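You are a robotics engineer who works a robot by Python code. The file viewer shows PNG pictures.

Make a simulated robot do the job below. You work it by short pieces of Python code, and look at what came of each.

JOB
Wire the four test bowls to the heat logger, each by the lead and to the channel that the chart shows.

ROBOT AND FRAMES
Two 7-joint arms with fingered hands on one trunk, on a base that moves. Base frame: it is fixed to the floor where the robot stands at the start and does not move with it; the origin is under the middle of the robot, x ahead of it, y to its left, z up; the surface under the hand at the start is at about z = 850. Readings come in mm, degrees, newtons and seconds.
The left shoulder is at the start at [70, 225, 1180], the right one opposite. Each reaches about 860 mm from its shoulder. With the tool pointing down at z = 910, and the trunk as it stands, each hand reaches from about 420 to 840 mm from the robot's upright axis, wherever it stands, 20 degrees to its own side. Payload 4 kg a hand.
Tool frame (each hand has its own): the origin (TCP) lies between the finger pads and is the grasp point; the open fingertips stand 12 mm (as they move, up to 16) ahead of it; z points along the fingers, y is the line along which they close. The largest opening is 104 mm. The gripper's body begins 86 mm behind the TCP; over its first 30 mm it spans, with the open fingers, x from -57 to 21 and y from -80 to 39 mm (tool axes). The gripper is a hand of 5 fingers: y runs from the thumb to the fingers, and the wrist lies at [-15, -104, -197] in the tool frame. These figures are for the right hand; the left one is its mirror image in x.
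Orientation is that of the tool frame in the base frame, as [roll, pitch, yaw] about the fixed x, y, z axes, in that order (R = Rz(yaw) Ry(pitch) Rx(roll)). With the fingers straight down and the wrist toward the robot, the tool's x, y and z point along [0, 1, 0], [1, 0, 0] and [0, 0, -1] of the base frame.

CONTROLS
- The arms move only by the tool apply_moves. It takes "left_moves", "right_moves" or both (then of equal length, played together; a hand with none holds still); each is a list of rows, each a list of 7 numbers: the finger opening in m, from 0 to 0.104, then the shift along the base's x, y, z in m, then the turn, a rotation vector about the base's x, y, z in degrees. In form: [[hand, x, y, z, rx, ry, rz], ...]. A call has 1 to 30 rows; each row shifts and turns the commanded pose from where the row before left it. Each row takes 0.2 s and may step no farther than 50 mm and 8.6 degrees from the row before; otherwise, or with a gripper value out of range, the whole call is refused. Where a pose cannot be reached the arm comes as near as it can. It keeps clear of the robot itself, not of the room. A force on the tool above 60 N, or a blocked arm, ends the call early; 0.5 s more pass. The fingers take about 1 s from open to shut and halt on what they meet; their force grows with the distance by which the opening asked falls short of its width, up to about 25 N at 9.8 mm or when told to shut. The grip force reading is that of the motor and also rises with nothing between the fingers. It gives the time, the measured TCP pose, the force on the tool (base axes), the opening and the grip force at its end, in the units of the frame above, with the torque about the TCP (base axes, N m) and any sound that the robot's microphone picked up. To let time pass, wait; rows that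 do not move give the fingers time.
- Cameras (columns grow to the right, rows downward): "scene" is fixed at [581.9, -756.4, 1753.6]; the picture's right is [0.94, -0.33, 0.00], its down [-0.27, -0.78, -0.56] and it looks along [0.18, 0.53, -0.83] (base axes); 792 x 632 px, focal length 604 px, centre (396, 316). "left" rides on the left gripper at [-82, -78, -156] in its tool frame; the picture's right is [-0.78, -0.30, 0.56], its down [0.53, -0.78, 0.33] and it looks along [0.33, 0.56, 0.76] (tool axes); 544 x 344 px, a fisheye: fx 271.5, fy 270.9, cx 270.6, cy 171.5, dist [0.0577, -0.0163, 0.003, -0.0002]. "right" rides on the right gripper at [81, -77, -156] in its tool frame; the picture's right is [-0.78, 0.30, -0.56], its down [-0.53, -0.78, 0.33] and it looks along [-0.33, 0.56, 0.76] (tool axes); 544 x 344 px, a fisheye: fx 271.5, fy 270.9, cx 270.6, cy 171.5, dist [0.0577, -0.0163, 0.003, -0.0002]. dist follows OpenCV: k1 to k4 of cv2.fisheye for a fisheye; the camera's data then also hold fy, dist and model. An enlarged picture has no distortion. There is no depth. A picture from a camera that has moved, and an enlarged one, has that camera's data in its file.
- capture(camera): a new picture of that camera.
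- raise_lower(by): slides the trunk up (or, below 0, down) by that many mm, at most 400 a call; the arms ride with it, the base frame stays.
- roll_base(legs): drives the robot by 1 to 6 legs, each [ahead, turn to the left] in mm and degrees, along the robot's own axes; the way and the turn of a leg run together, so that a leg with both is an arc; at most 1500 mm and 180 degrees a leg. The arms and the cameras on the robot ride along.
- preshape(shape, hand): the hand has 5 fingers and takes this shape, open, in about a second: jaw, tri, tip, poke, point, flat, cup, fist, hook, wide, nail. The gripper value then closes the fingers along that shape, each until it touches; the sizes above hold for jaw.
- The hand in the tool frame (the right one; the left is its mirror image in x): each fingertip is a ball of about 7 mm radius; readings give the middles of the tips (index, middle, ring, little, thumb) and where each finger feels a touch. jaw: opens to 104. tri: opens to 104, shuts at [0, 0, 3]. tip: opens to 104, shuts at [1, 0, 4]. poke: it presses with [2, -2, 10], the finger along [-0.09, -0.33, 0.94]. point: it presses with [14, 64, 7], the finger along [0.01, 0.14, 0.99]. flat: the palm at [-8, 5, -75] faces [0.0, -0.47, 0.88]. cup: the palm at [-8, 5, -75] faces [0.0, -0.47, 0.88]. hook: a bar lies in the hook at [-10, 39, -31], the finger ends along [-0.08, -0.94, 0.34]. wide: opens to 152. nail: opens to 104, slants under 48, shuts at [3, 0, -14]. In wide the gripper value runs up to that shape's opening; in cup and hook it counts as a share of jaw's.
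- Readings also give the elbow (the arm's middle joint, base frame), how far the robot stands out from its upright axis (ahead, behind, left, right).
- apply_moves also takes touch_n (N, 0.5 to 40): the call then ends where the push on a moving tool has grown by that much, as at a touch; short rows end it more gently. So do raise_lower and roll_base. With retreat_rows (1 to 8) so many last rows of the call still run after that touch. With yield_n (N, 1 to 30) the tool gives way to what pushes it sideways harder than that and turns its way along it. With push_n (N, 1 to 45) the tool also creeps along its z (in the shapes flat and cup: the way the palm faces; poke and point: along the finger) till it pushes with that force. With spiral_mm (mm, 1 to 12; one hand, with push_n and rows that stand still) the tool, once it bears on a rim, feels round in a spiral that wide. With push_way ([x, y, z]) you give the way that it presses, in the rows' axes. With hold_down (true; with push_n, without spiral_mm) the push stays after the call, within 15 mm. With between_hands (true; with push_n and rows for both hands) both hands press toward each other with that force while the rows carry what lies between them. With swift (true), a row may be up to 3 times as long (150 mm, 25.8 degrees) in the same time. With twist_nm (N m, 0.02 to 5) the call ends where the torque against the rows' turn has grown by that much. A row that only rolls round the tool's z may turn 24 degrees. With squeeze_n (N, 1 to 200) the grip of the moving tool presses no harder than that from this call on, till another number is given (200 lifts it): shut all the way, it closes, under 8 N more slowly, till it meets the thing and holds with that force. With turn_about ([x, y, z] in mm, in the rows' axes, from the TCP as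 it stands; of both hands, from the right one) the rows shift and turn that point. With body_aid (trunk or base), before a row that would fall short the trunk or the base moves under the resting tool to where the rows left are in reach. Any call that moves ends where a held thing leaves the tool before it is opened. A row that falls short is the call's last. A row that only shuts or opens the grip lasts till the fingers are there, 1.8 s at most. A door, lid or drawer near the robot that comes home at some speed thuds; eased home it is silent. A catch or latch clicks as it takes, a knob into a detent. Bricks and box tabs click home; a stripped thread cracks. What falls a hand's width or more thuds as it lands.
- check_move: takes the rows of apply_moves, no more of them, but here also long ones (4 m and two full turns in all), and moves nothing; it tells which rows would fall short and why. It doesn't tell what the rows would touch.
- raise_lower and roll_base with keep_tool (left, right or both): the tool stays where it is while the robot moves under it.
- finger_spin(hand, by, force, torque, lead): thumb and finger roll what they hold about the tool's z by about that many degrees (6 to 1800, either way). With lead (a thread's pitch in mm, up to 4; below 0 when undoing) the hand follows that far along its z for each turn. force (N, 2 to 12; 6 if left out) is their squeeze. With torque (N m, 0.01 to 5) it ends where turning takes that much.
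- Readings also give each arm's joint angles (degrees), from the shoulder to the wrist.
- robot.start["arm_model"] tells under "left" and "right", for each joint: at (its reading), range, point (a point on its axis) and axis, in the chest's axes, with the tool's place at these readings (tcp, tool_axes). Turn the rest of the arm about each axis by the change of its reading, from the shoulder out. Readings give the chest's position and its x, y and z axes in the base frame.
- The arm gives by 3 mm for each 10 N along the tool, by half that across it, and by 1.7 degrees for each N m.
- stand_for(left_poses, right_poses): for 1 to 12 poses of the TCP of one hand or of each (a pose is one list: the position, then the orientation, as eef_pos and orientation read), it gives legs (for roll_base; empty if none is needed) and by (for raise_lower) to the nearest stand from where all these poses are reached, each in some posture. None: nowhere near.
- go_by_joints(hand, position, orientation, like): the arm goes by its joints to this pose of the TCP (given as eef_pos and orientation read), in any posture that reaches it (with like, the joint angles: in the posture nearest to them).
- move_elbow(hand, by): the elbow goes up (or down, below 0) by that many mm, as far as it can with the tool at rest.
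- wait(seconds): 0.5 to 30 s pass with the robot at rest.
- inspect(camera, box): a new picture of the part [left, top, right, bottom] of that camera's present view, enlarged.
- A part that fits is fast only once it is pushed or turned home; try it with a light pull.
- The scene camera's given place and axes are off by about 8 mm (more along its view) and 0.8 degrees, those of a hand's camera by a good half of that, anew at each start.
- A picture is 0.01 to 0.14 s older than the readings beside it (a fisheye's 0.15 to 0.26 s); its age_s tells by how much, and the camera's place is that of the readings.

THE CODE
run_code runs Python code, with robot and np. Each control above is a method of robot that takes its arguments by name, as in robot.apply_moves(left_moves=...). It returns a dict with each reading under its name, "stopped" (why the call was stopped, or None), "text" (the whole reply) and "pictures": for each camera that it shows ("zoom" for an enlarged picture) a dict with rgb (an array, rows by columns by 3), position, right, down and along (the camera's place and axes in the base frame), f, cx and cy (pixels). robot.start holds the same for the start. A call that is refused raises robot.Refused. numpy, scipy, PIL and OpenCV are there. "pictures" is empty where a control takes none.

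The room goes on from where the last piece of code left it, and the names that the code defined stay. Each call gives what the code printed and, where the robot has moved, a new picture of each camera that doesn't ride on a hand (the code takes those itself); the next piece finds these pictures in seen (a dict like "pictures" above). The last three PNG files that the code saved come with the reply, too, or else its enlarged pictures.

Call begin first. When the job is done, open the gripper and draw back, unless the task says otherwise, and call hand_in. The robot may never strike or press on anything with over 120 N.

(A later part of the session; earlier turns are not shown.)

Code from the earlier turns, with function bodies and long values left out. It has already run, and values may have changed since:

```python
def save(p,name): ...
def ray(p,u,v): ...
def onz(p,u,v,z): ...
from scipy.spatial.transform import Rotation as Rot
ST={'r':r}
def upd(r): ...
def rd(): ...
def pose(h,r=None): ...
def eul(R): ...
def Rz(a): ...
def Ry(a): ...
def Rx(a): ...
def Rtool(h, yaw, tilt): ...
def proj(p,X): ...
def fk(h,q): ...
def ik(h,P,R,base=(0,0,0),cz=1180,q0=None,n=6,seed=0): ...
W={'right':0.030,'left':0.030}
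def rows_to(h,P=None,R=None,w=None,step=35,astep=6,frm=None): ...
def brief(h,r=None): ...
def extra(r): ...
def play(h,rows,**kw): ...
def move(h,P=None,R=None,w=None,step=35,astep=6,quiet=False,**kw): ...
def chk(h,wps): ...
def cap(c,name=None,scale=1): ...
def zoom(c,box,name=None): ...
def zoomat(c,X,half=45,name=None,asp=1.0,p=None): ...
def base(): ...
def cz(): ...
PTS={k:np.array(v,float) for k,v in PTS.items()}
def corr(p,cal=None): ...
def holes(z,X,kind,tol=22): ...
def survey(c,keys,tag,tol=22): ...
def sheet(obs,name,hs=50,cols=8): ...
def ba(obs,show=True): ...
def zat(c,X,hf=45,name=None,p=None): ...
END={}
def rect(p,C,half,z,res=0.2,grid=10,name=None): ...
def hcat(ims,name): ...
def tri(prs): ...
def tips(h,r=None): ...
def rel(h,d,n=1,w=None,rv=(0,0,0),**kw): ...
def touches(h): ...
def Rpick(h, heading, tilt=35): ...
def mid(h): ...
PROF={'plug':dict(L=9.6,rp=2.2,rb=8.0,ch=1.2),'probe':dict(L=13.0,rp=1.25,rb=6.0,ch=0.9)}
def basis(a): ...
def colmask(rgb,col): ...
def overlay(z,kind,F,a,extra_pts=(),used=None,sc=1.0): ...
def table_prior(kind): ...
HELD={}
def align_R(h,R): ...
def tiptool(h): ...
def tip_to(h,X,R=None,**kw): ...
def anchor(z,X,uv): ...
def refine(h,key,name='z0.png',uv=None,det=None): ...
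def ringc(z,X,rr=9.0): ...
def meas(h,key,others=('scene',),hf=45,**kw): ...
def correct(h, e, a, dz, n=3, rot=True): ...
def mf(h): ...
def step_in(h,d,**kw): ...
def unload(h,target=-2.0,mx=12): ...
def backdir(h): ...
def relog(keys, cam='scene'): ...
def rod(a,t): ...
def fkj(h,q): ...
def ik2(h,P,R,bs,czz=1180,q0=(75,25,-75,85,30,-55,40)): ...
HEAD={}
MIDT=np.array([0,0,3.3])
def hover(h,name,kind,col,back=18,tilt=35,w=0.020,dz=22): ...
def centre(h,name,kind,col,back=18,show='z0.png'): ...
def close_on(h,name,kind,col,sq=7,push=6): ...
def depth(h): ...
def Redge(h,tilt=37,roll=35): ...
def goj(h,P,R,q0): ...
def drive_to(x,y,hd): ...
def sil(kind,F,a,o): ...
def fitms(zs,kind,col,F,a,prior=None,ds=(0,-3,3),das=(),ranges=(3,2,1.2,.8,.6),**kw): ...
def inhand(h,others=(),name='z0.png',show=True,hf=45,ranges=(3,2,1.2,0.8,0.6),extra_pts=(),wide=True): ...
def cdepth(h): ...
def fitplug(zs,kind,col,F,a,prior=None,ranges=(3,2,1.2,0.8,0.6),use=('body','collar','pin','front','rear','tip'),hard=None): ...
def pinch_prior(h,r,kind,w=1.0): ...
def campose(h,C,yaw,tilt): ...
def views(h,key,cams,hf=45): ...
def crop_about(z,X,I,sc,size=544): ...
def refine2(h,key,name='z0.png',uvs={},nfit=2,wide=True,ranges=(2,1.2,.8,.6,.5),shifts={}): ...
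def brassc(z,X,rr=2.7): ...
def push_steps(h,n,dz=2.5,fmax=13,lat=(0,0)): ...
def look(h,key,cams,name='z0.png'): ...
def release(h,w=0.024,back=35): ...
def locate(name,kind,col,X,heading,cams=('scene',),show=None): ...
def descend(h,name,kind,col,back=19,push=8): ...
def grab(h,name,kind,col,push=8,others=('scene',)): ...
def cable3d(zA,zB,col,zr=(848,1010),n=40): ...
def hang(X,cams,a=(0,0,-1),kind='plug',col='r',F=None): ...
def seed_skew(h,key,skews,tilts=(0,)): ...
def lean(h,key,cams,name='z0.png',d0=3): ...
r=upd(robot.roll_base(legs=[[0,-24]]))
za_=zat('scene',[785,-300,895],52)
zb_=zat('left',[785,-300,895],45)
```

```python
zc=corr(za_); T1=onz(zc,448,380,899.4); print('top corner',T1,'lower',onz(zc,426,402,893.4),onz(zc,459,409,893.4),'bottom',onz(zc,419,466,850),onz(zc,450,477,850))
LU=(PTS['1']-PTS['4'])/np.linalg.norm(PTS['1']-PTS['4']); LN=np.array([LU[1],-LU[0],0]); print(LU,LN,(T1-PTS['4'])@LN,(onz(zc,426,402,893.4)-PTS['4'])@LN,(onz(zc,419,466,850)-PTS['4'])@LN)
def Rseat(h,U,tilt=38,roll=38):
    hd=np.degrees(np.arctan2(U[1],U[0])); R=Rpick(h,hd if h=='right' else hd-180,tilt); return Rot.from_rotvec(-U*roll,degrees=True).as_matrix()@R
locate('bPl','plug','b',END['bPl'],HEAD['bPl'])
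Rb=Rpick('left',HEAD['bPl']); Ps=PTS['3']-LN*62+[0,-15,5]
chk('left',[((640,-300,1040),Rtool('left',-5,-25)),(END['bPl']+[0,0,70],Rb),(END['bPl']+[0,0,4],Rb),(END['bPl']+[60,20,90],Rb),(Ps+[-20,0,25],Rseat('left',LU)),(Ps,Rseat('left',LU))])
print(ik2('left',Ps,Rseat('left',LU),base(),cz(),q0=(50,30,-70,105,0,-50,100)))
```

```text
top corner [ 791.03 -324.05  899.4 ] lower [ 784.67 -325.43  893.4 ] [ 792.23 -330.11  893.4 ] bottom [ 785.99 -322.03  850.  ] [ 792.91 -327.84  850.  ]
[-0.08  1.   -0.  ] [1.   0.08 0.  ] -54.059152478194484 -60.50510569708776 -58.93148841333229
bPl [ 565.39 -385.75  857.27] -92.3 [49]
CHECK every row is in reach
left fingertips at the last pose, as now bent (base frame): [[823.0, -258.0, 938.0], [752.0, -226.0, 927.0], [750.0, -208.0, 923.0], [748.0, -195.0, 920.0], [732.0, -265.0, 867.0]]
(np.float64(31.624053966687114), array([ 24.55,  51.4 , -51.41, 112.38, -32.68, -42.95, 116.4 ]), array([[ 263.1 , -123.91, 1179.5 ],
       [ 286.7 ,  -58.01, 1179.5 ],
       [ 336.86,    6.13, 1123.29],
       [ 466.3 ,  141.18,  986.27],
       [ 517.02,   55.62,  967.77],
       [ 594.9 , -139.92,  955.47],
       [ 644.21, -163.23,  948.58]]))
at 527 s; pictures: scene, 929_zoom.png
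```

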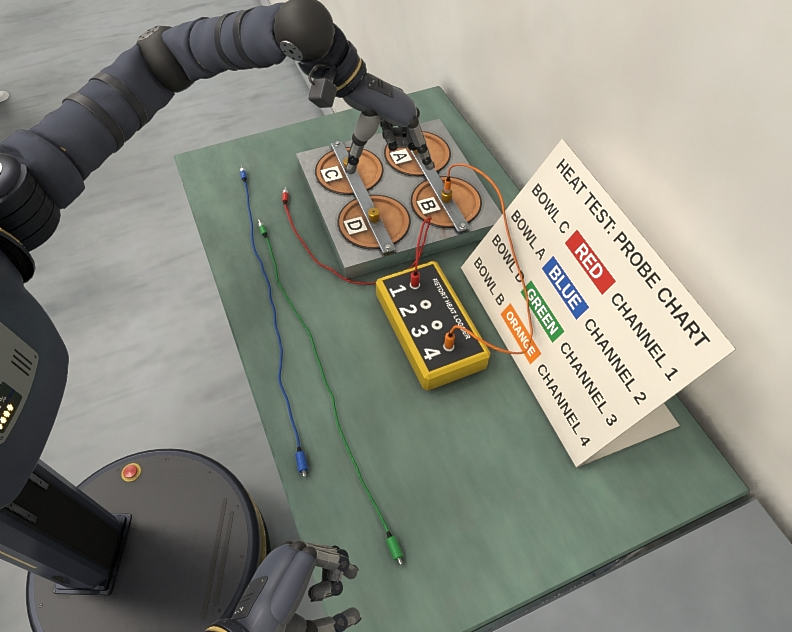

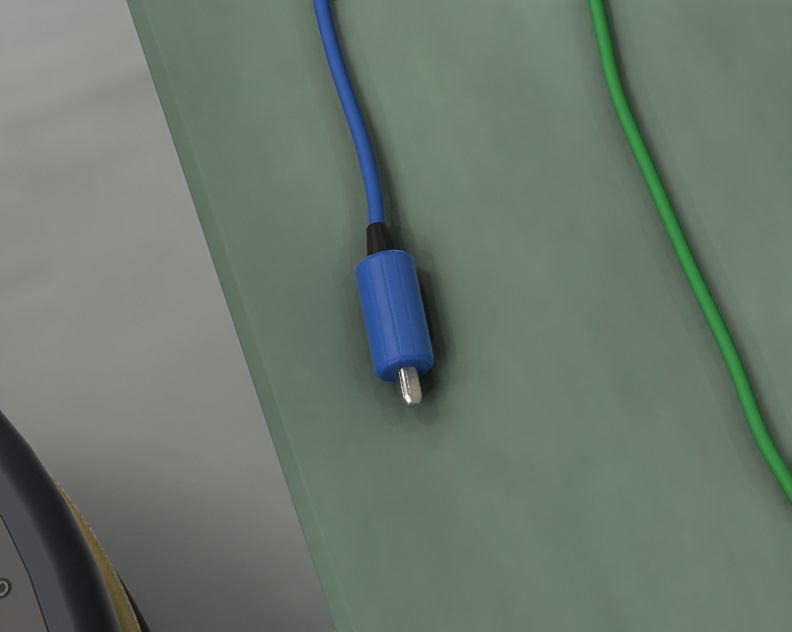

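```python
W['left']=0.025
move('left',(640,-300,1040),Rtool('left',-5,-25),w=0.025,quiet=True)
hover('left','bPl','plug','b',back=19,w=0.025,dz=25); brief('left')
d,F,a=descend('left','bPl','plug','b')
```

```text
left pos [566.2, -381.7, 934.9] ori [-180.0, 34.9, 87.8] F [-0.1, -0.2, -0.3] w 26.3 g 0.2 q [64.0, 38.0, -86.0, 135.0, 20.0, -84.0, 125.0] elb [581.0, 34.0, 1062.0] stop None
   err 3.3 0.2
left pos [564.7, -378.2, 885.4] ori [-179.8, 34.9, 87.9] F [0.15, 0.14, -0.32] w 26.3 g 0.0 q [59.0, 39.0, -90.0, 132.0, 11.0, -78.0, 127.0] elb [567.0, 44.0, 1038.0] stop None
bPl [ 565.58 -386.8   857.25] -92.6 [37]
offset [ 1.14 -2.71  0.  ] z 885.4
bPl [ 567.28 -387.04  857.26] -92.5 [44]
offset [ 1.84 -0.16  0.  ] z 873.2
  >> stopped in row 8 (left hand): the force on the tool changed by as much as was asked; the commanded pose now lies on the row's line, as far along as the tool got
STOPPED stopped in row 8 (left hand): the force on the tool changed by as much as was asked; the commanded pose now lies on the row's line, as far along as the tool got
left pos [566.7, -381.1, 863.6] ori [180.0, 35.4, 87.7] F [0.37, 1.12, 7.23] w 24.6 g 0.1 q [56.0, 38.0, -91.0, 129.0, 7.0, -75.0, 128.0] elb [562.0, 46.0, 1027.0] stop None
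{'left_touch': [[6.2, 20.9, 10.6], None, None, None, [4.9, -22.1, 12.5]]}
bPl [ 566.42 -385.48  857.32] -92.2 [49]
offset [-0.05  1.52  0.  ] z 863.6
at 541 s; pictures: scene, z1.png, z0.png
```

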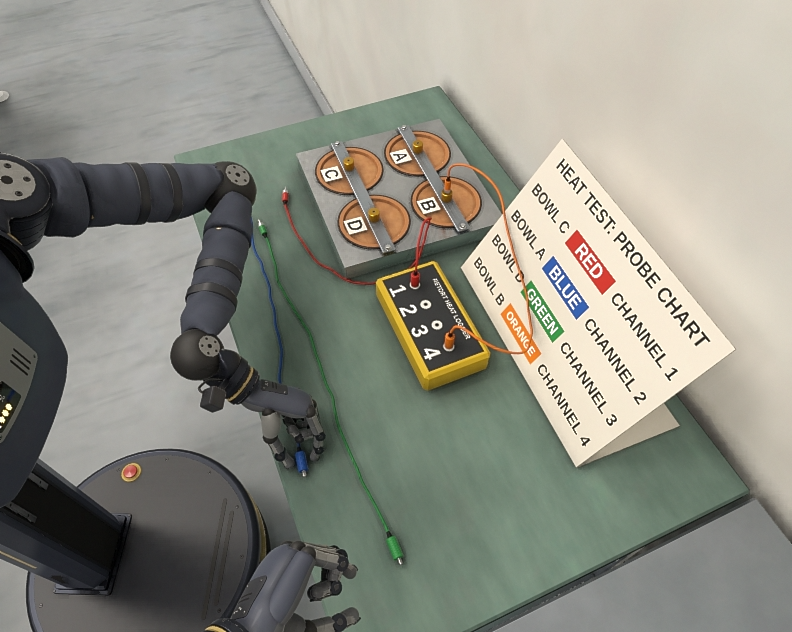

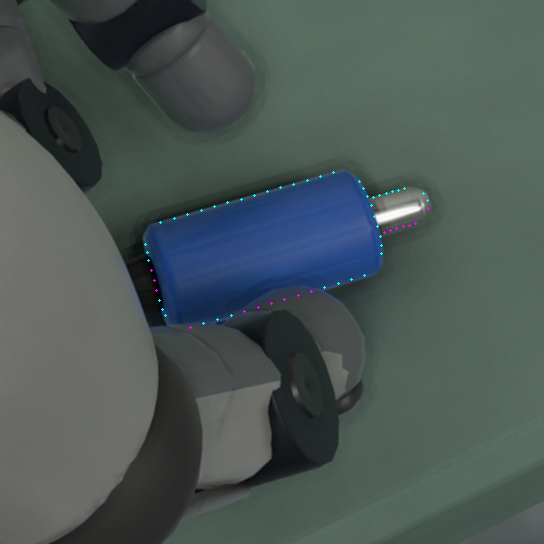

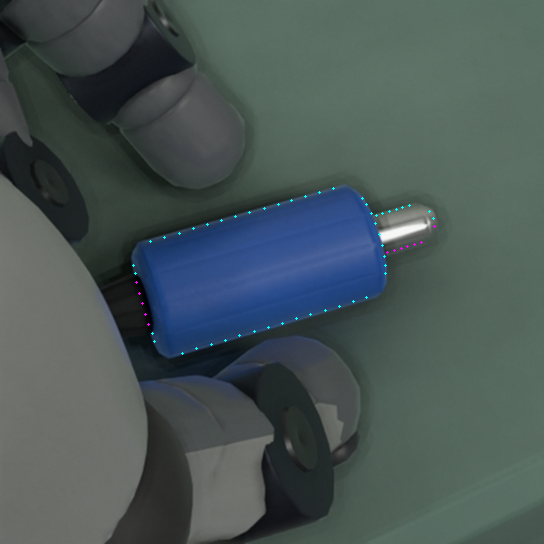

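```python
def grab(h,name,kind,col,push=8,sq=16):
    rel(h,(0,0,0),n=5,w=0.0,push_n=push,push_way=[0,0,-1],squeeze_n=sq); brief(h)
    F,a,ims=locate(name,kind,col,END[name],HEAD[name],cams=(h,))
    p,R=pose(h); HELD[h]=dict(kind=kind,col=col,F=R.T@(F-p),a=R.T@a); depth(h); cdepth(h)
    rel(h,(0,0,24),n=4); cdepth(h)
    if not ST['r'].get(h+'_touch'): raise RuntimeError('not held')
def gpt(h):
    H=HELD[h]; return H['F']-H['a']*np.dot(H['F']-MIDT,H['a'])   # point of the axis at the pinch, tool frame
grab('left','bPl','plug','b')
Rs=Rseat('left',LU,tilt=37,roll=40); nd=(Rot.from_rotvec(-LU*40,degrees=True).apply([0,0,-1.]))  # push direction
Ech=PTS['3']-LN*56.8+LU*(-25); Ech[2]=896.7
print(nd,Ech)
move('left',(620,-350,935),None,step=20,quiet=True)
Gt=Ech-nd*(7.3+25)
move('left',Gt-Rs@gpt('left'),Rs,step=20,astep=5,quiet=True); cdepth('left')
Gt=Ech-nd*(7.3+8)
move('left',Gt-Rs@gpt('left'),Rs,step=8,touch_n=2); rd(); cdepth('left')
F,a=inhand('left',['scene'])
G=F-a*np.dot(HELD['left']['F']-MIDT,HELD['left']['a']); side=np.cross(LU,nd); print('from chamfer: along push',(G-Ech)@nd,'sideways',(G-Ech)@side,side)
```

```text
left pos [566.5, -381.7, 863.1] ori [179.7, 35.4, 87.4] F [-0.43, 0.87, 7.36] w 7.4 g 15.9 q [56.0, 38.0, -92.0, 129.0, 7.0, -75.0, 128.0] elb [560.0, 49.0, 1025.0] stop None
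bPl [ 565.93 -387.44  857.25] -93.1 [37]
depth of axis beyond TCP 5.86 grip from front 18.8
contacts [[-0.6, 6.1, 6.3], None, None, None, [-1.6, -9.1, 4.7]] [4.8, 2.9] g 15.9 w 7.4
contacts [[-0.1, 4.9, 5.3], None, None, None, [-1.1, -7.5, 3.5]] [4.3, 2.2] g 7.9 w 9.4
[ 0.64  0.05 -0.77] [ 784.05 -269.04  896.7 ]
contacts [[-1.3, 5.5, 5.5], None, None, None, [-1.9, -9.4, 3.8]] [3.7, 2.0] g 7.0 w 9.7
left pos [771.7, -269.5, 913.1] ori [133.7, 27.8, 68.6] F [0.4, -0.5, -1.1] w 9.7 g 6.7 q [52.0, 56.0, -87.0, 114.0, -35.0, -57.0, 134.0] elb [526.0, 137.0, 1061.0] stop None
   err 1.9 0.4
contacts [[-0.2, 6.1, 4.6], None, None, None, [-0.8, -7.7, 3.9]] [3.6, 2.7] g 7.6 w 9.3
in hand F [-16.01  -0.21  12.34] a [-0.84  0.03  0.54] tilt 32.8 | world tip [ 774.01 -298.71  913.33] a [ 0.05 -0.99  0.08] [28, 33]
depth of axis beyond TCP 1.7 grip from front 18.3
from chamfer: along push -18.519196759822066 sideways -0.3719820317274985 [-0.76 -0.06 -0.64]
at 549 s; pictures: scene, z0.png
```

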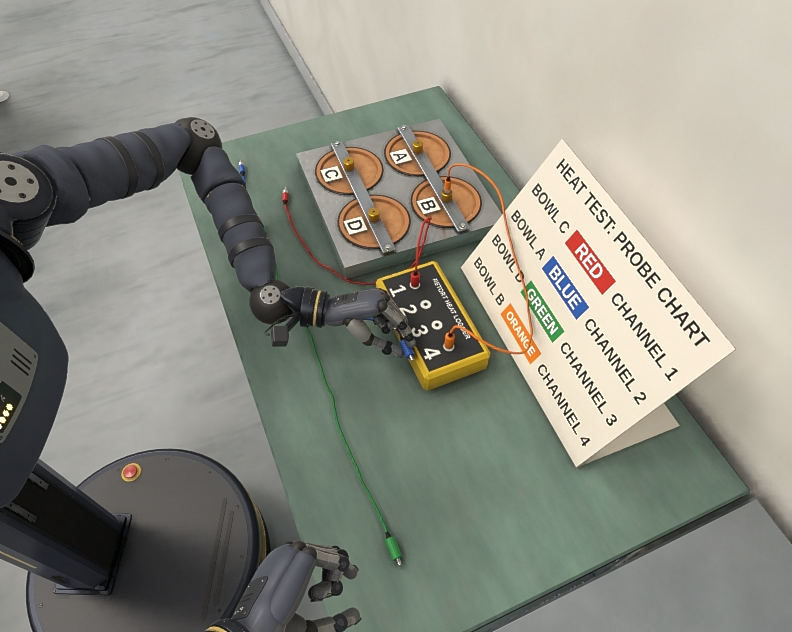

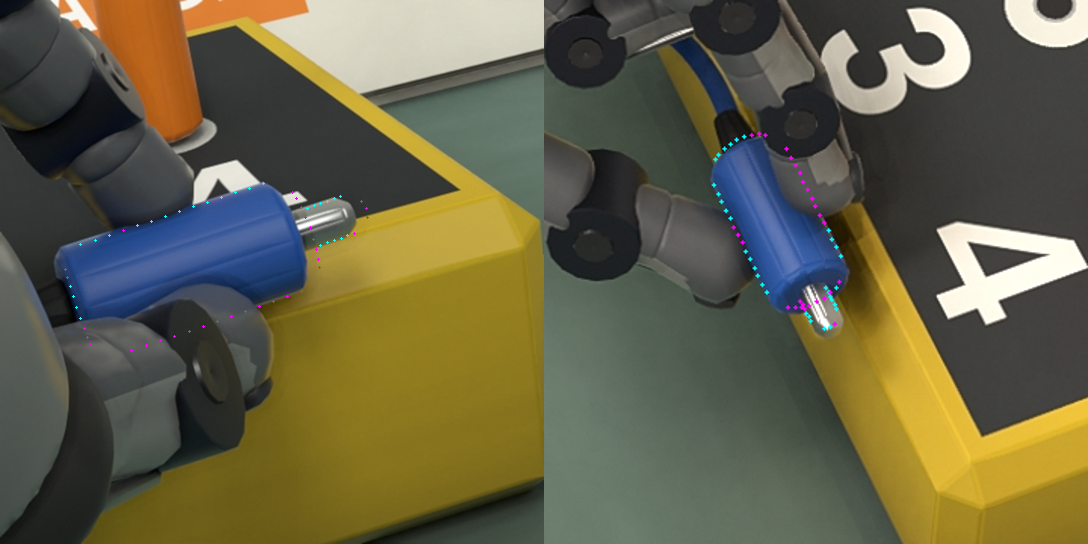

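```python
def sd(h,E,nd): 
    p=pose(h)[0]; print('TCP along push',round((p-E)@nd,1),'F along',round(-mf(h)@nd,1),end=' | '); cdepth(h)
rel('left',nd*15,n=10,touch_n=1.5); rd(); sd('left',Ech,nd)
rel('left',(0,0,0),n=3,squeeze_n=3); sd('left',Ech,nd)
for i in range(4):
    step_in('left',nd*2.0); sd('left',Ech,nd)
    if -mf('left')@nd>7: break
z1=zat('left',Ech,45); z2=zat('scene',Ech,52); hcat([z1,crop_about(z2,Ech,overlay(z2,None,None,None,sc=2),2)],'z0.png')
```

```text
>> stopped in row 6 (left hand): the force on the tool changed by as much as was asked; the commanded pose now lies on the row's line, as far along as the tool got
STOPPED stopped in row 6 (left hand): the force on the tool changed by as much as was asked; the commanded pose now lies on the row's line, as far along as the tool got
TCP along push -15.9 F along 1.0 | contacts [[0.2, 5.8, 5.0], None, None, None, [-0.7, -8.0, 3.8]] [4.3, 2.8] g 6.8 w 9.0
TCP along push -16.4 F along 0.9 | contacts [[0.0, 5.9, 6.4], None, None, None, [-1.1, -8.4, 5.4]] [5.4, 3.9] g 3.4 w 6.6
z [ 774.8 -267.1  909.5] F [-1.85  0.1   3.88] w 7.3 g 3.4
TCP along push -15.6 F along 4.2 | contacts [[0.7, 6.4, 6.1], None, None, None, [-1.4, -8.8, 4.9]] [5.5, 3.4] g 3.4 w 7.3
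z [ 776.2 -267.   909.9] F [-3.21  0.59  5.61] w 7.1 g 3.1
TCP along push -15.0 F along 6.3 | contacts [[-1.3, 6.3, 6.7], None, None, None, [-1.0, -9.3, 5.5]] [4.9, 4.1] g 3.1 w 7.1
z [ 777.5 -267.4  905.2] F [-0.15  0.09  0.24] w 3.7 g 2.9
TCP along push -10.6 F along 0.3 | contacts [[-2.9, 6.1, -13.2], None, None, None, [-0.9, -8.0, -10.8]] [-12.7, -9.6] g 2.9 w 3.7
z [ 778.6 -265.8  904.5] F [-0.61 -0.46  1.3 ] w 4.4 g 3.4
TCP along push -9.3 F along 1.4 | contacts [[1.9, 4.1, 7.3], None, None, None, [-1.6, -6.6, -7.0]] [7.2, -6.8] g 3.4 w 4.4
at 558 s; pictures: scene, z0.png
```

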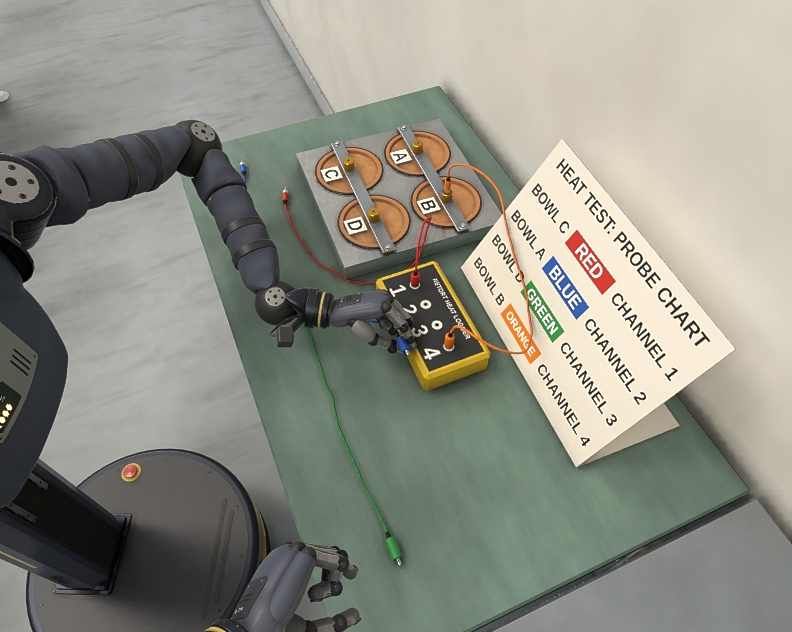

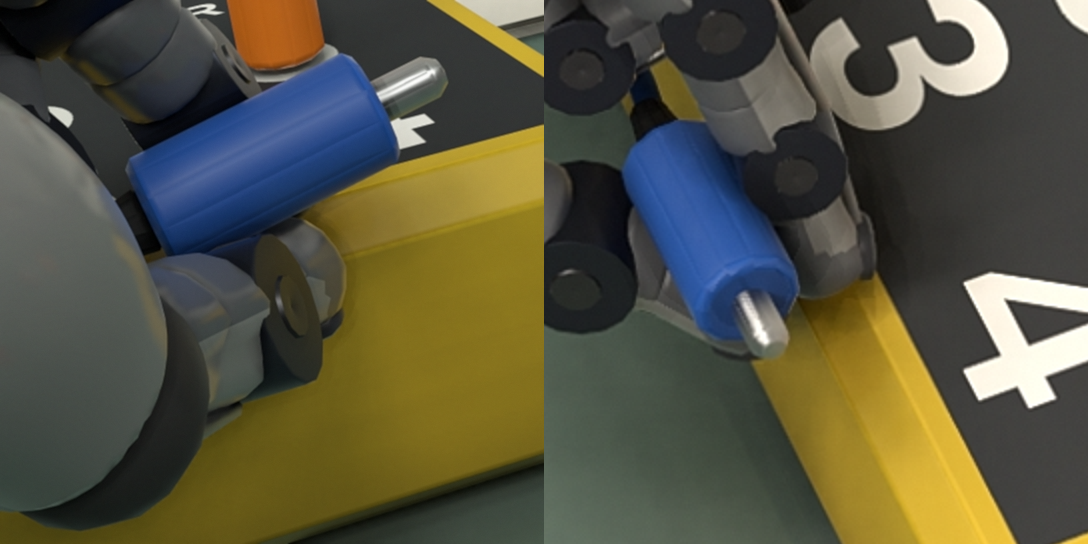

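```python
rel('left',-nd*3.0,n=2); rd(); sd('left',Ech,nd)
def two(h,X,name='z0.png'):
    z1=zat(h,X,45); z2=zat('scene',X,52); hcat([z1,crop_about(z2,X,overlay(z2,None,None,None,sc=2),2)],name)
rel('left',(0,0,0),n=3,w=0.012); sd('left',Ech,nd); two('left',Ech,'z1.png')
rel('left',(0,0,0),n=3,w=0.016); rd(); sd('left',Ech,nd); two('left',Ech)
```

```text
TCP along push -11.5 F along 0.1 | contacts [[-3.2, 7.5, -14.1], None, None, None, [-0.8, -5.5, -7.2]] [-13.6, -6.5] g 3.1 w 2.5
TCP along push -11.5 F along -0.0 | contacts None [] g 0.2 w 9.7
TCP along push -11.5 F along -0.4 | contacts None [] g 0.0 w 16.1
at 562 s; pictures: scene, z1.png, z0.png
```

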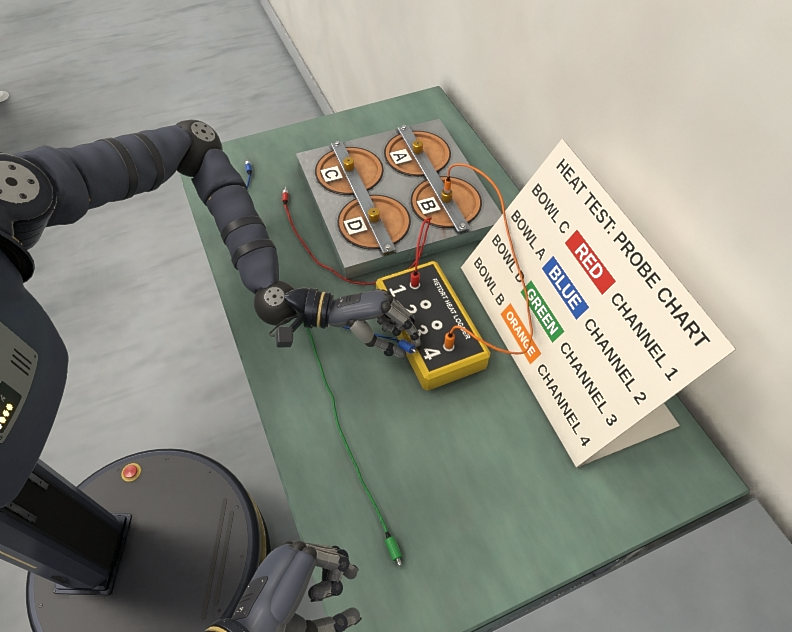

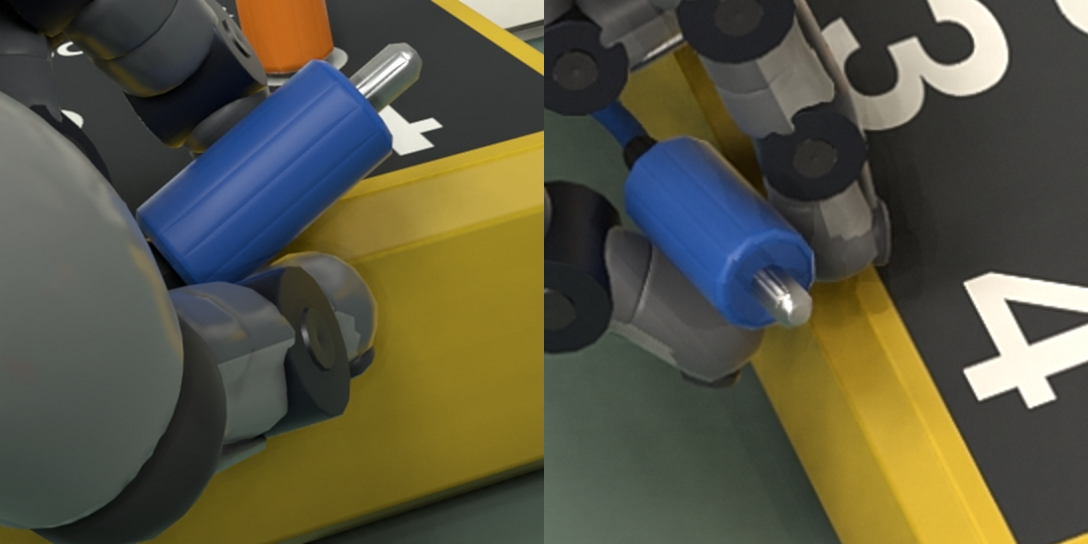

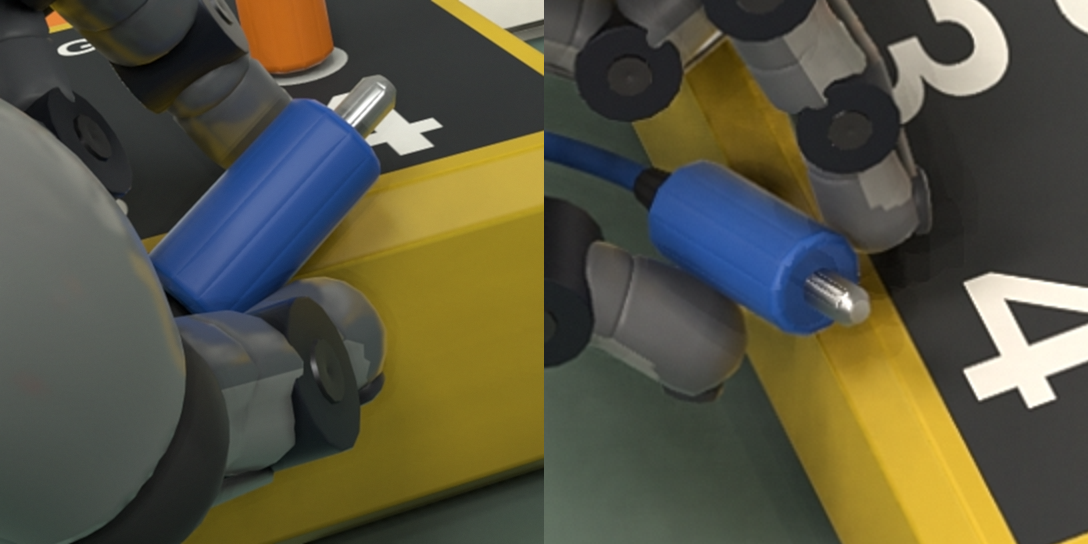

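```python
z1=zat('left',Ech,45); z2=zat('scene',Ech,52)
def from_crop(z,X,u,v,sc=2,size=544):
    cu,cv=proj(corr(z),X)[0]*sc; H,Wd=z['rgb'].shape[:2]
    cu=np.clip(cu,size/2,Wd*sc-size/2); cv=np.clip(cv,size/2,H*sc-size/2); return (int(cu-size/2)+u)/sc,(int(cv-size/2)+v)/sc
T,e1=tri([(z1,385,80),(z2,*from_crop(z2,Ech,866-544,309))]); Rr_,e2=tri([(z1,195,285),(z2,*from_crop(z2,Ech,680-544,202))]); print(T,e1,Rr_,e2)
a=(T-Rr_)/np.linalg.norm(T-Rr_); F,a,used=fitplug([z1,z2],'plug','b',T-9.2*a,a,ranges=(2,1.2,.8,.6)); p,R=pose('left')
print(F,a,'tool F',R.T@(F-p),'a',R.T@a,'mid',R.T@(F-15*a-p),ST['r']['left_fingertips'])
hcat([overlay(z1,'plug',F,a,(),used[0]),crop_about(z2,Ech,overlay(z2,'plug',F,a,(),used[1],sc=2),2)],'z0.png')
```

```text
[ 783.59 -288.26  917.93] [0.05, 0.05] [ 768.24 -257.57  904.24] [0.51, 0.51]
[ 779.5  -280.67  913.81] [ 0.32 -0.84  0.45] tool F [-14.47   5.76   4.61] a [-0.79  0.48  0.37] mid [-2.56 -1.43 -1.  ] [[0.4, 14.8, 3.8], [8.6, -2.3, -46.7], [25.3, -6.7, -54.9], [36.0, -7.3, -62.3], [-0.2, -17.6, 3.3]]
at 562 s; pictures: z0.png
```

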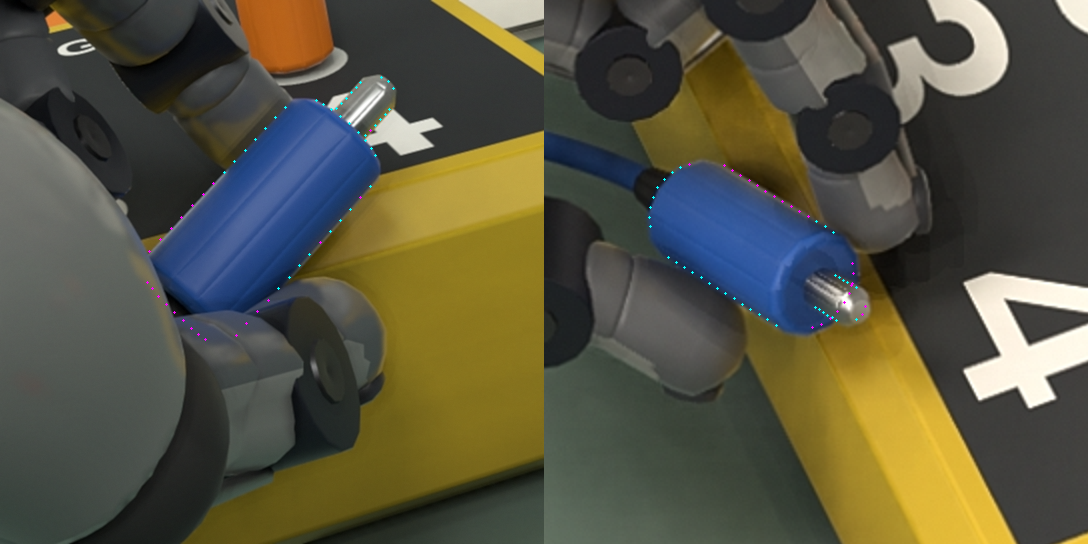

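```python
rel('left',-nd*2.8+LU*2.5,n=3); rd(); two('left',Ech,'z1.png')
rel('left',(0,0,0),n=4,w=0.0,squeeze_n=6); sd('left',Ech,nd)
rel('left',(0,0,0),n=3,squeeze_n=12); sd('left',Ech,nd); two('left',Ech)
```

```text
TCP along push -13.7 F along -0.0 | contacts [[-3.3, 8.6, -16.2], None, None, None, [-0.5, -9.0, -11.4]] [-15.4, -9.9] g 5.6 w 6.7
TCP along push -13.7 F along 0.1 | contacts [[-5.7, 7.1, -16.4], None, None, None, [0.3, -7.3, -17.3]] [-16.9, -14.4] g 12.6 w 1.3
at 566 s; pictures: scene, z1.png, z0.png
```

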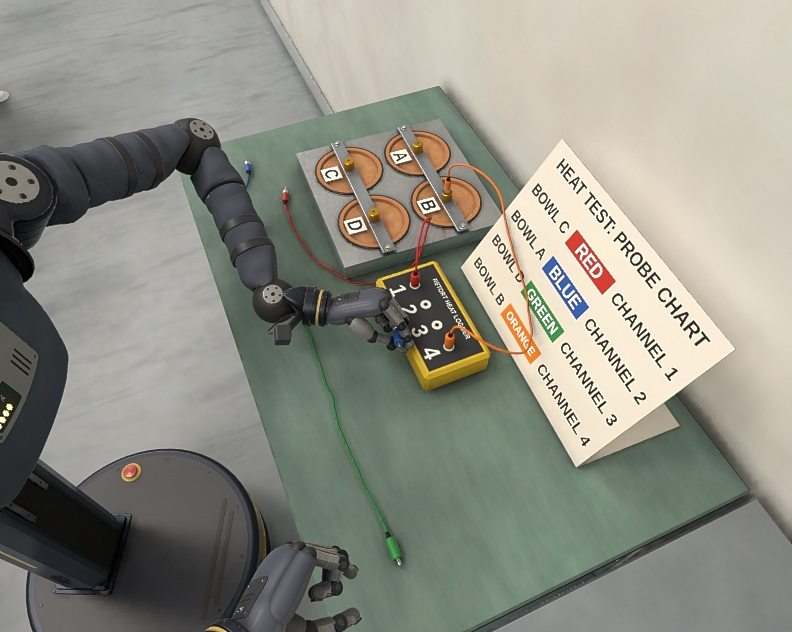

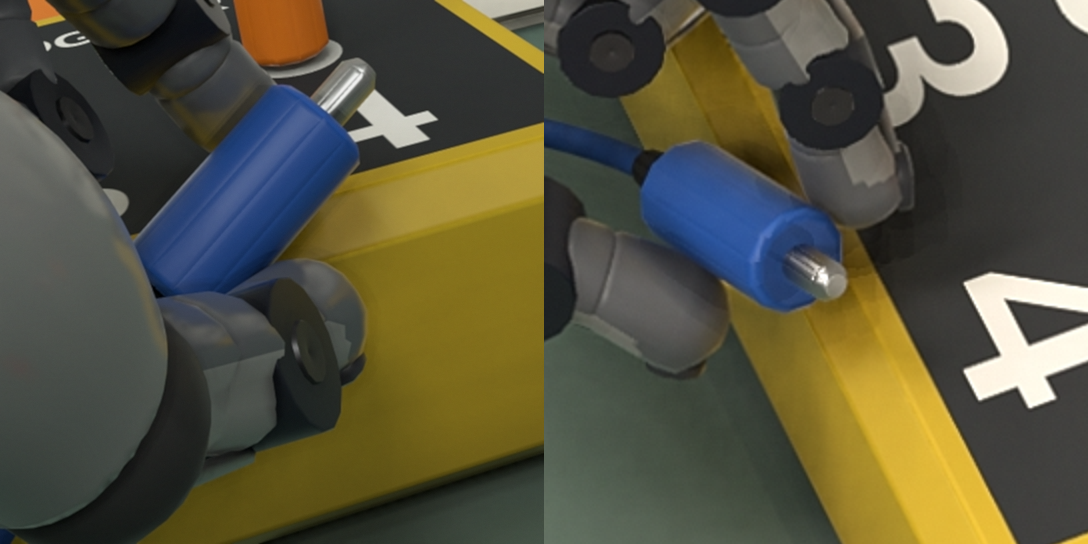

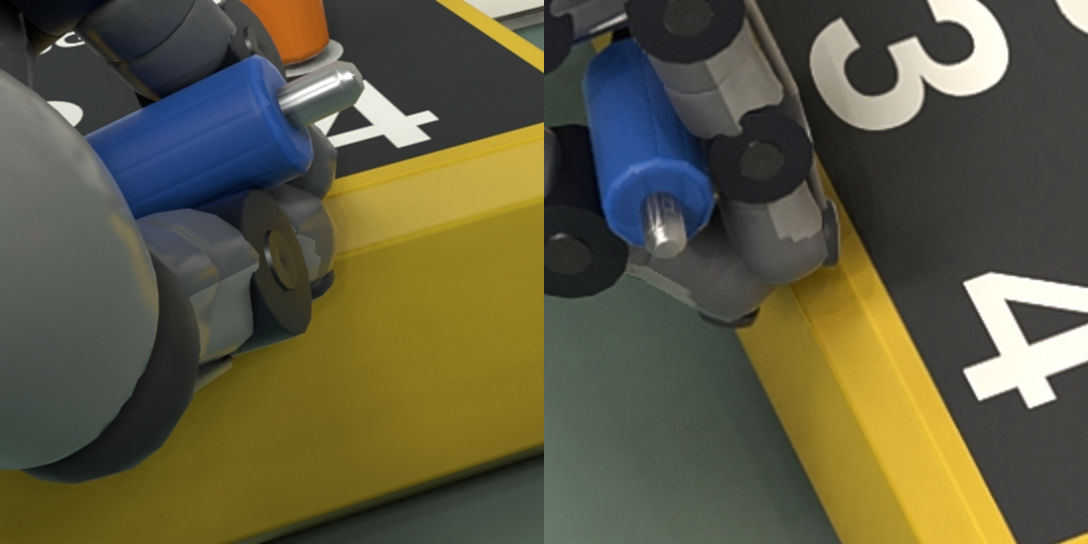

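```python
rel('left',-nd*25,n=4)
Rp=Rpick('left',-80,25)
move('left',(715,-310,905),Rp,step=15,astep=5,quiet=True)
rel('left',(0,0,-50),n=14,touch_n=2); brief('left'); print(touches('left'))
rel('left',(0,0,1.5),n=1)
rel('left',(0,0,0),n=3,w=0.010); rel('left',(0,0,0),n=3,w=0.016); rel('left',(0,0,0),n=3,w=0.027); rd()
two('left',pose('left')[0])
```

```text
>> stopped in row 14 (left hand): the force on the tool changed by as much as was asked; the commanded pose now lies on the row's line, as far along as the tool got
STOPPED stopped in row 14 (left hand): the force on the tool changed by as much as was asked; the commanded pose now lies on the row's line, as far along as the tool got
left pos [716.1, -307.8, 861.9] ori [-179.5, 25.0, 100.0] F [-0.2, -0.7, -0.3] w 1.5 g 12.2 q [62.0, 45.0, -83.0, 114.0, 25.0, -72.0, 115.0] elb [567.0, 76.0, 1066.0] stop stopped in row 14 (left hand): the force on the tool changed by as much as was asked; the commanded pose now lies on the row's line, as far along as the tool got
{'left_touch': [[-3.8, 6.8, -16.9], None, None, None, [-0.2, -8.0, -18.7]]}
at 579 s; pictures: scene, z0.png
```

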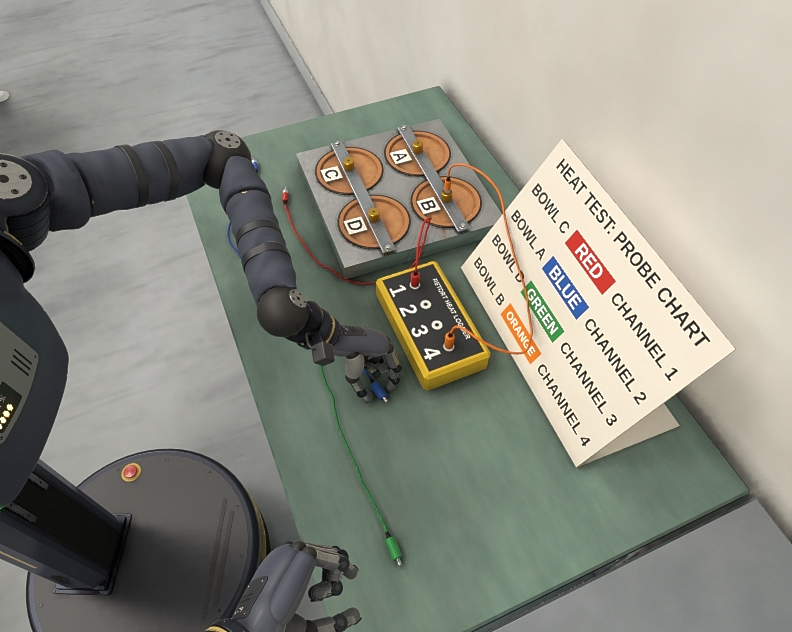

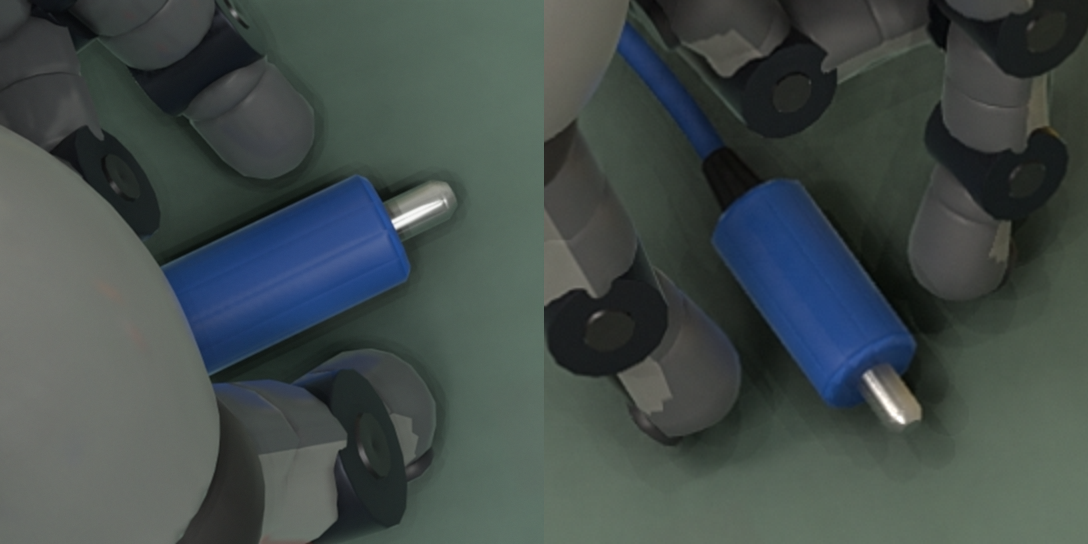

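```python
rel('left',(0,0,30),n=3); rd()
locate('bPl','plug','b',np.array([715,-303,857.]),-70,cams=('left','scene'))
hd=HEAD['bPl']; a=np.array([np.cos(np.radians(hd)),np.sin(np.radians(hd)),0]); R=Rpick('left',hd); G=END['bPl']-4.5*a; G[2]=859.5
move('left',G+[0,0,25]-R@MIDT,R,w=0.025,step=10,astep=4); rd()
d,F,a=descend('left','bPl','plug','b',back=19.5)
```

```text
bPl [ 714.37 -306.85  857.36] -74.6 [2, 51]
left pos [713.3, -301.6, 887.8] ori [179.7, 35.0, 105.3] F [0.0, -0.4, -0.7] w 24.2 g 0.0 q [58.0, 49.0, -79.0, 120.0, 18.0, -71.0, 125.0] elb [550.0, 99.0, 1060.0] stop None
   err 1.3 0.2
bPl [ 715.94 -307.51  857.22] -74.8 [42]
offset [1.15 0.26 0.  ] z 887.6
bPl [ 716.26 -306.65  857.22] -74.9 [43]
offset [0.47 0.51 0.  ] z 874.8
  >> stopped in row 8 (left hand): the force on the tool changed by as much as was asked; the commanded pose now lies on the row's line, as far along as the tool got
STOPPED stopped in row 8 (left hand): the force on the tool changed by as much as was asked; the commanded pose now lies on the row's line, as far along as the tool got
left pos [714.3, -299.8, 862.9] ori [179.7, 35.3, 105.0] F [-0.55, 1.26, 7.45] w 23.2 g 0.1 q [55.0, 49.0, -80.0, 117.0, 14.0, -68.0, 127.0] elb [545.0, 100.0, 1050.0] stop None
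{'left_touch': [[6.8, 21.3, 11.1], None, None, None, [5.5, -20.3, 11.6]]}
bPl [ 716.1  -306.27  857.26] -74.8 [53]
offset [ 0.11 -0.29  0.  ] z 862.9
at 587 s; pictures: scene, z1.png, z0.png
```

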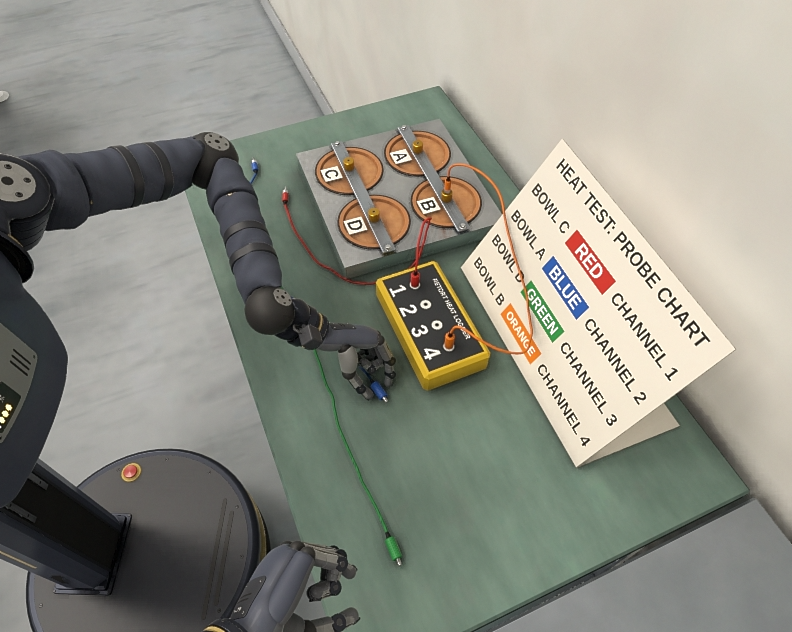

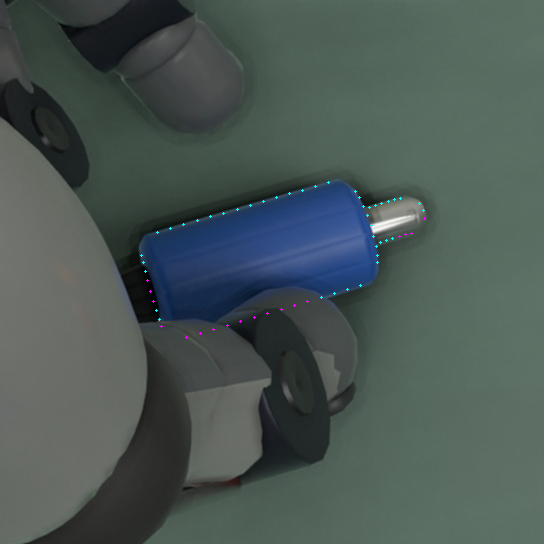

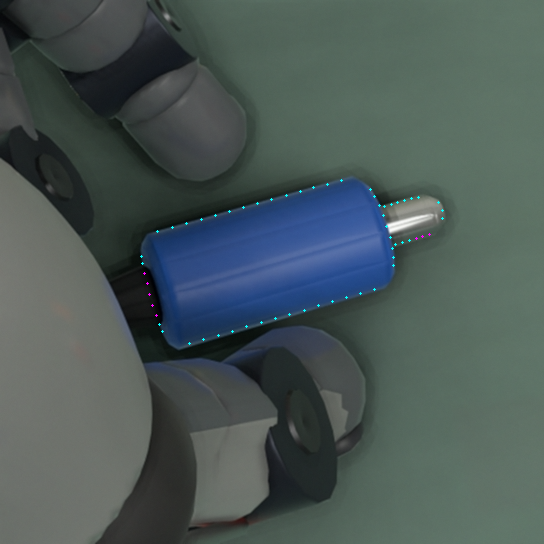

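```python
grab('left','bPl','plug','b')
def to_edge(h,E,U,roll=13,tilt=35,other='scene'):
    r=PROF[HELD[h]['kind']]['rb']; Rs=Rseat(h,U,tilt,roll); N=np.array([U[1],-U[0],0])
    move(h,E+[0,0,r+22]-N*25-Rs@gpt(h),Rs,step=15,astep=4,quiet=True)
    move(h,E+[0,0,r+6]-Rs@gpt(h),Rs,step=7,touch_n=2,quiet=True); rd(); cdepth(h)
    H=HELD[h]; p,R=pose(h); G=p+R@gpt(h); print('by pose: in',round((G-E)@N,1),'above',round(G[2]-r-E[2],1))
    F,a=inhand(h,[other]); G=p+R@gpt(h); print('by fit: in',round((G-E)@N,1),'above',round(G[2]-r-E[2],1))
    return N
Ee=PTS['3']-LN*56.5+LU*(-12); Ee[2]=899.6
rel('left',(0,0,35),n=3)
N=to_edge('left',Ee,LU)
```

```text
left pos [714.3, -301.6, 861.5] ori [179.5, 35.2, 105.1] F [-1.45, 1.03, 7.57] w 8.0 g 15.7 q [55.0, 49.0, -81.0, 117.0, 14.0, -68.0, 127.0] elb [550.0, 102.0, 1048.0] stop None
bPl [ 714.74 -307.16  857.25] -73.5 [39]
depth of axis beyond TCP 4.25 grip from front 18.6
contacts [[-2.0, 5.6, 4.1], None, None, None, [-0.8, -8.6, 6.7]] [2.2, 5.0] g 15.7 w 8.0
contacts [[-0.6, 6.1, 4.4], None, None, None, [0.5, -6.9, 4.7]] [3.3, 4.1] g 7.5 w 7.2
contacts [[0.1, 6.1, 5.0], None, None, None, [-1.4, -7.9, 3.8]] [4.1, 2.3] g 7.2 w 8.0
by pose: in -1.6 above 6.5
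in hand F [-16.85  -0.16  13.68] a [-0.87 -0.01  0.49] tilt 29.4 | world tip [ 783.95 -282.61  917.09] a [ 0.05 -0.99  0.09] [40, 27]
depth of axis beyond TCP 3.65 grip from front 19.8
by fit: in -0.6 above 7.5
at 596 s; pictures: scene, z0.png
```

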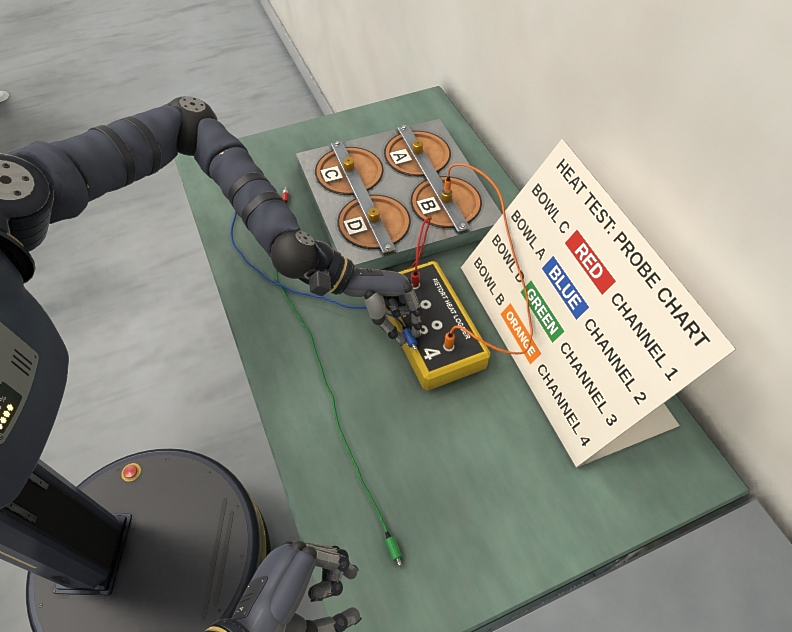

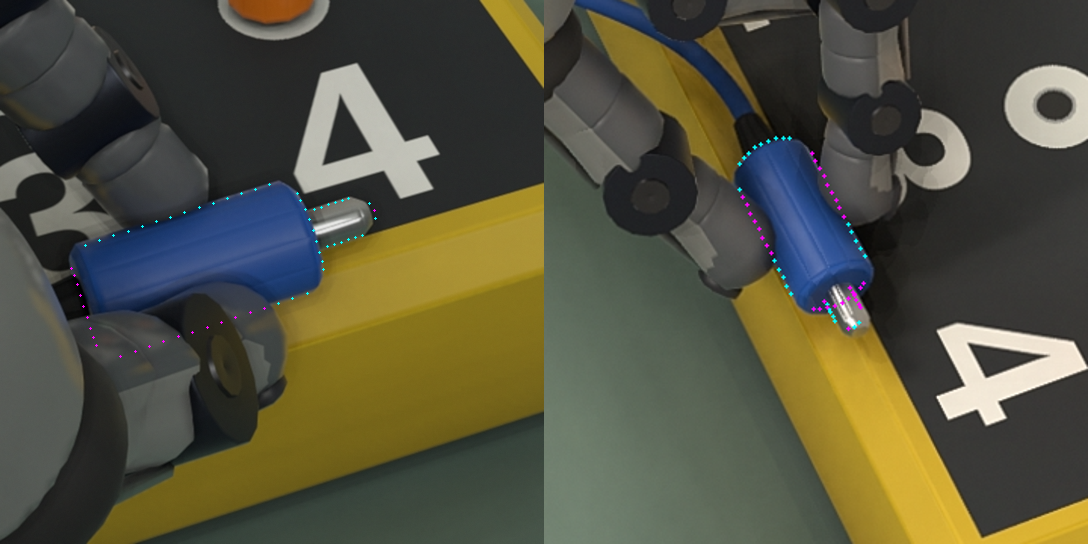

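```python
dn=np.array([0,0,-1.])
rel('left',N*1.0+[0,0,-2],n=1)
rel('left',(0,0,-9),n=9,touch_n=1.2); rd(); sd('left',Ee,dn)
rel('left',(0,0,0),n=3,squeeze_n=2); sd('left',Ee,dn)
for i in range(4):
    step_in('left',(0,0,-1.2)); sd('left',Ee,dn)
    if mf('left')[2]>5.5: break
two('left',Ee+[0,0,7])
```

```text
>> stopped in row 6 (left hand): the force on the tool changed by as much as was asked; the commanded pose now lies on the row's line, as far along as the tool got
STOPPED stopped in row 6 (left hand): the force on the tool changed by as much as was asked; the commanded pose now lies on the row's line, as far along as the tool got
TCP along push -12.6 F along 1.1 | contacts [[-0.3, 5.9, 4.9], None, None, None, [-1.9, -7.7, 5.1]] [4.1, 3.5] g 7.5 w 7.6
TCP along push -13.3 F along 1.1 | contacts [[0.0, 5.7, 4.8], None, None, None, [-0.5, -8.1, 5.4]] [4.2, 4.5] g 2.6 w 7.4
z [ 782.6 -252.9  912.5] F [-0.06 -0.06  3.35] w 6.5 g 1.8
TCP along push -12.9 F along 3.4 | contacts [[-0.2, 7.0, 6.3], None, None, None, [-0.7, -7.4, 4.8]] [5.4, 3.8] g 1.8 w 6.5
z [ 782.6 -252.9  912.5] F [-0.2   0.05  3.53] w 6.5 g 2.5
TCP along push -12.9 F along 3.5 | contacts [[-0.5, 6.3, 5.1], None, None, None, [-1.1, -8.1, 5.0]] [4.2, 3.8] g 2.5 w 6.5
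z [ 782.2 -252.1  911.5] F [-0.18  0.2   4.59] w 6.5 g 1.7
TCP along push -11.9 F along 4.6 | contacts [[0.1, 6.2, 6.0], None, None, None, [-0.9, -8.3, 4.8]] [5.3, 3.7] g 1.7 w 6.5
z [ 782.7 -252.6  910.4] F [-0.41 -0.19  5.22] w 6.6 g 2.7
TCP along push -10.8 F along 5.2 | contacts [[-0.6, 7.2, 5.2], None, None, None, [-1.3, -7.8, 5.1]] [4.2, 3.8] g 2.7 w 6.6
at 604 s; pictures: scene, z0.png
```

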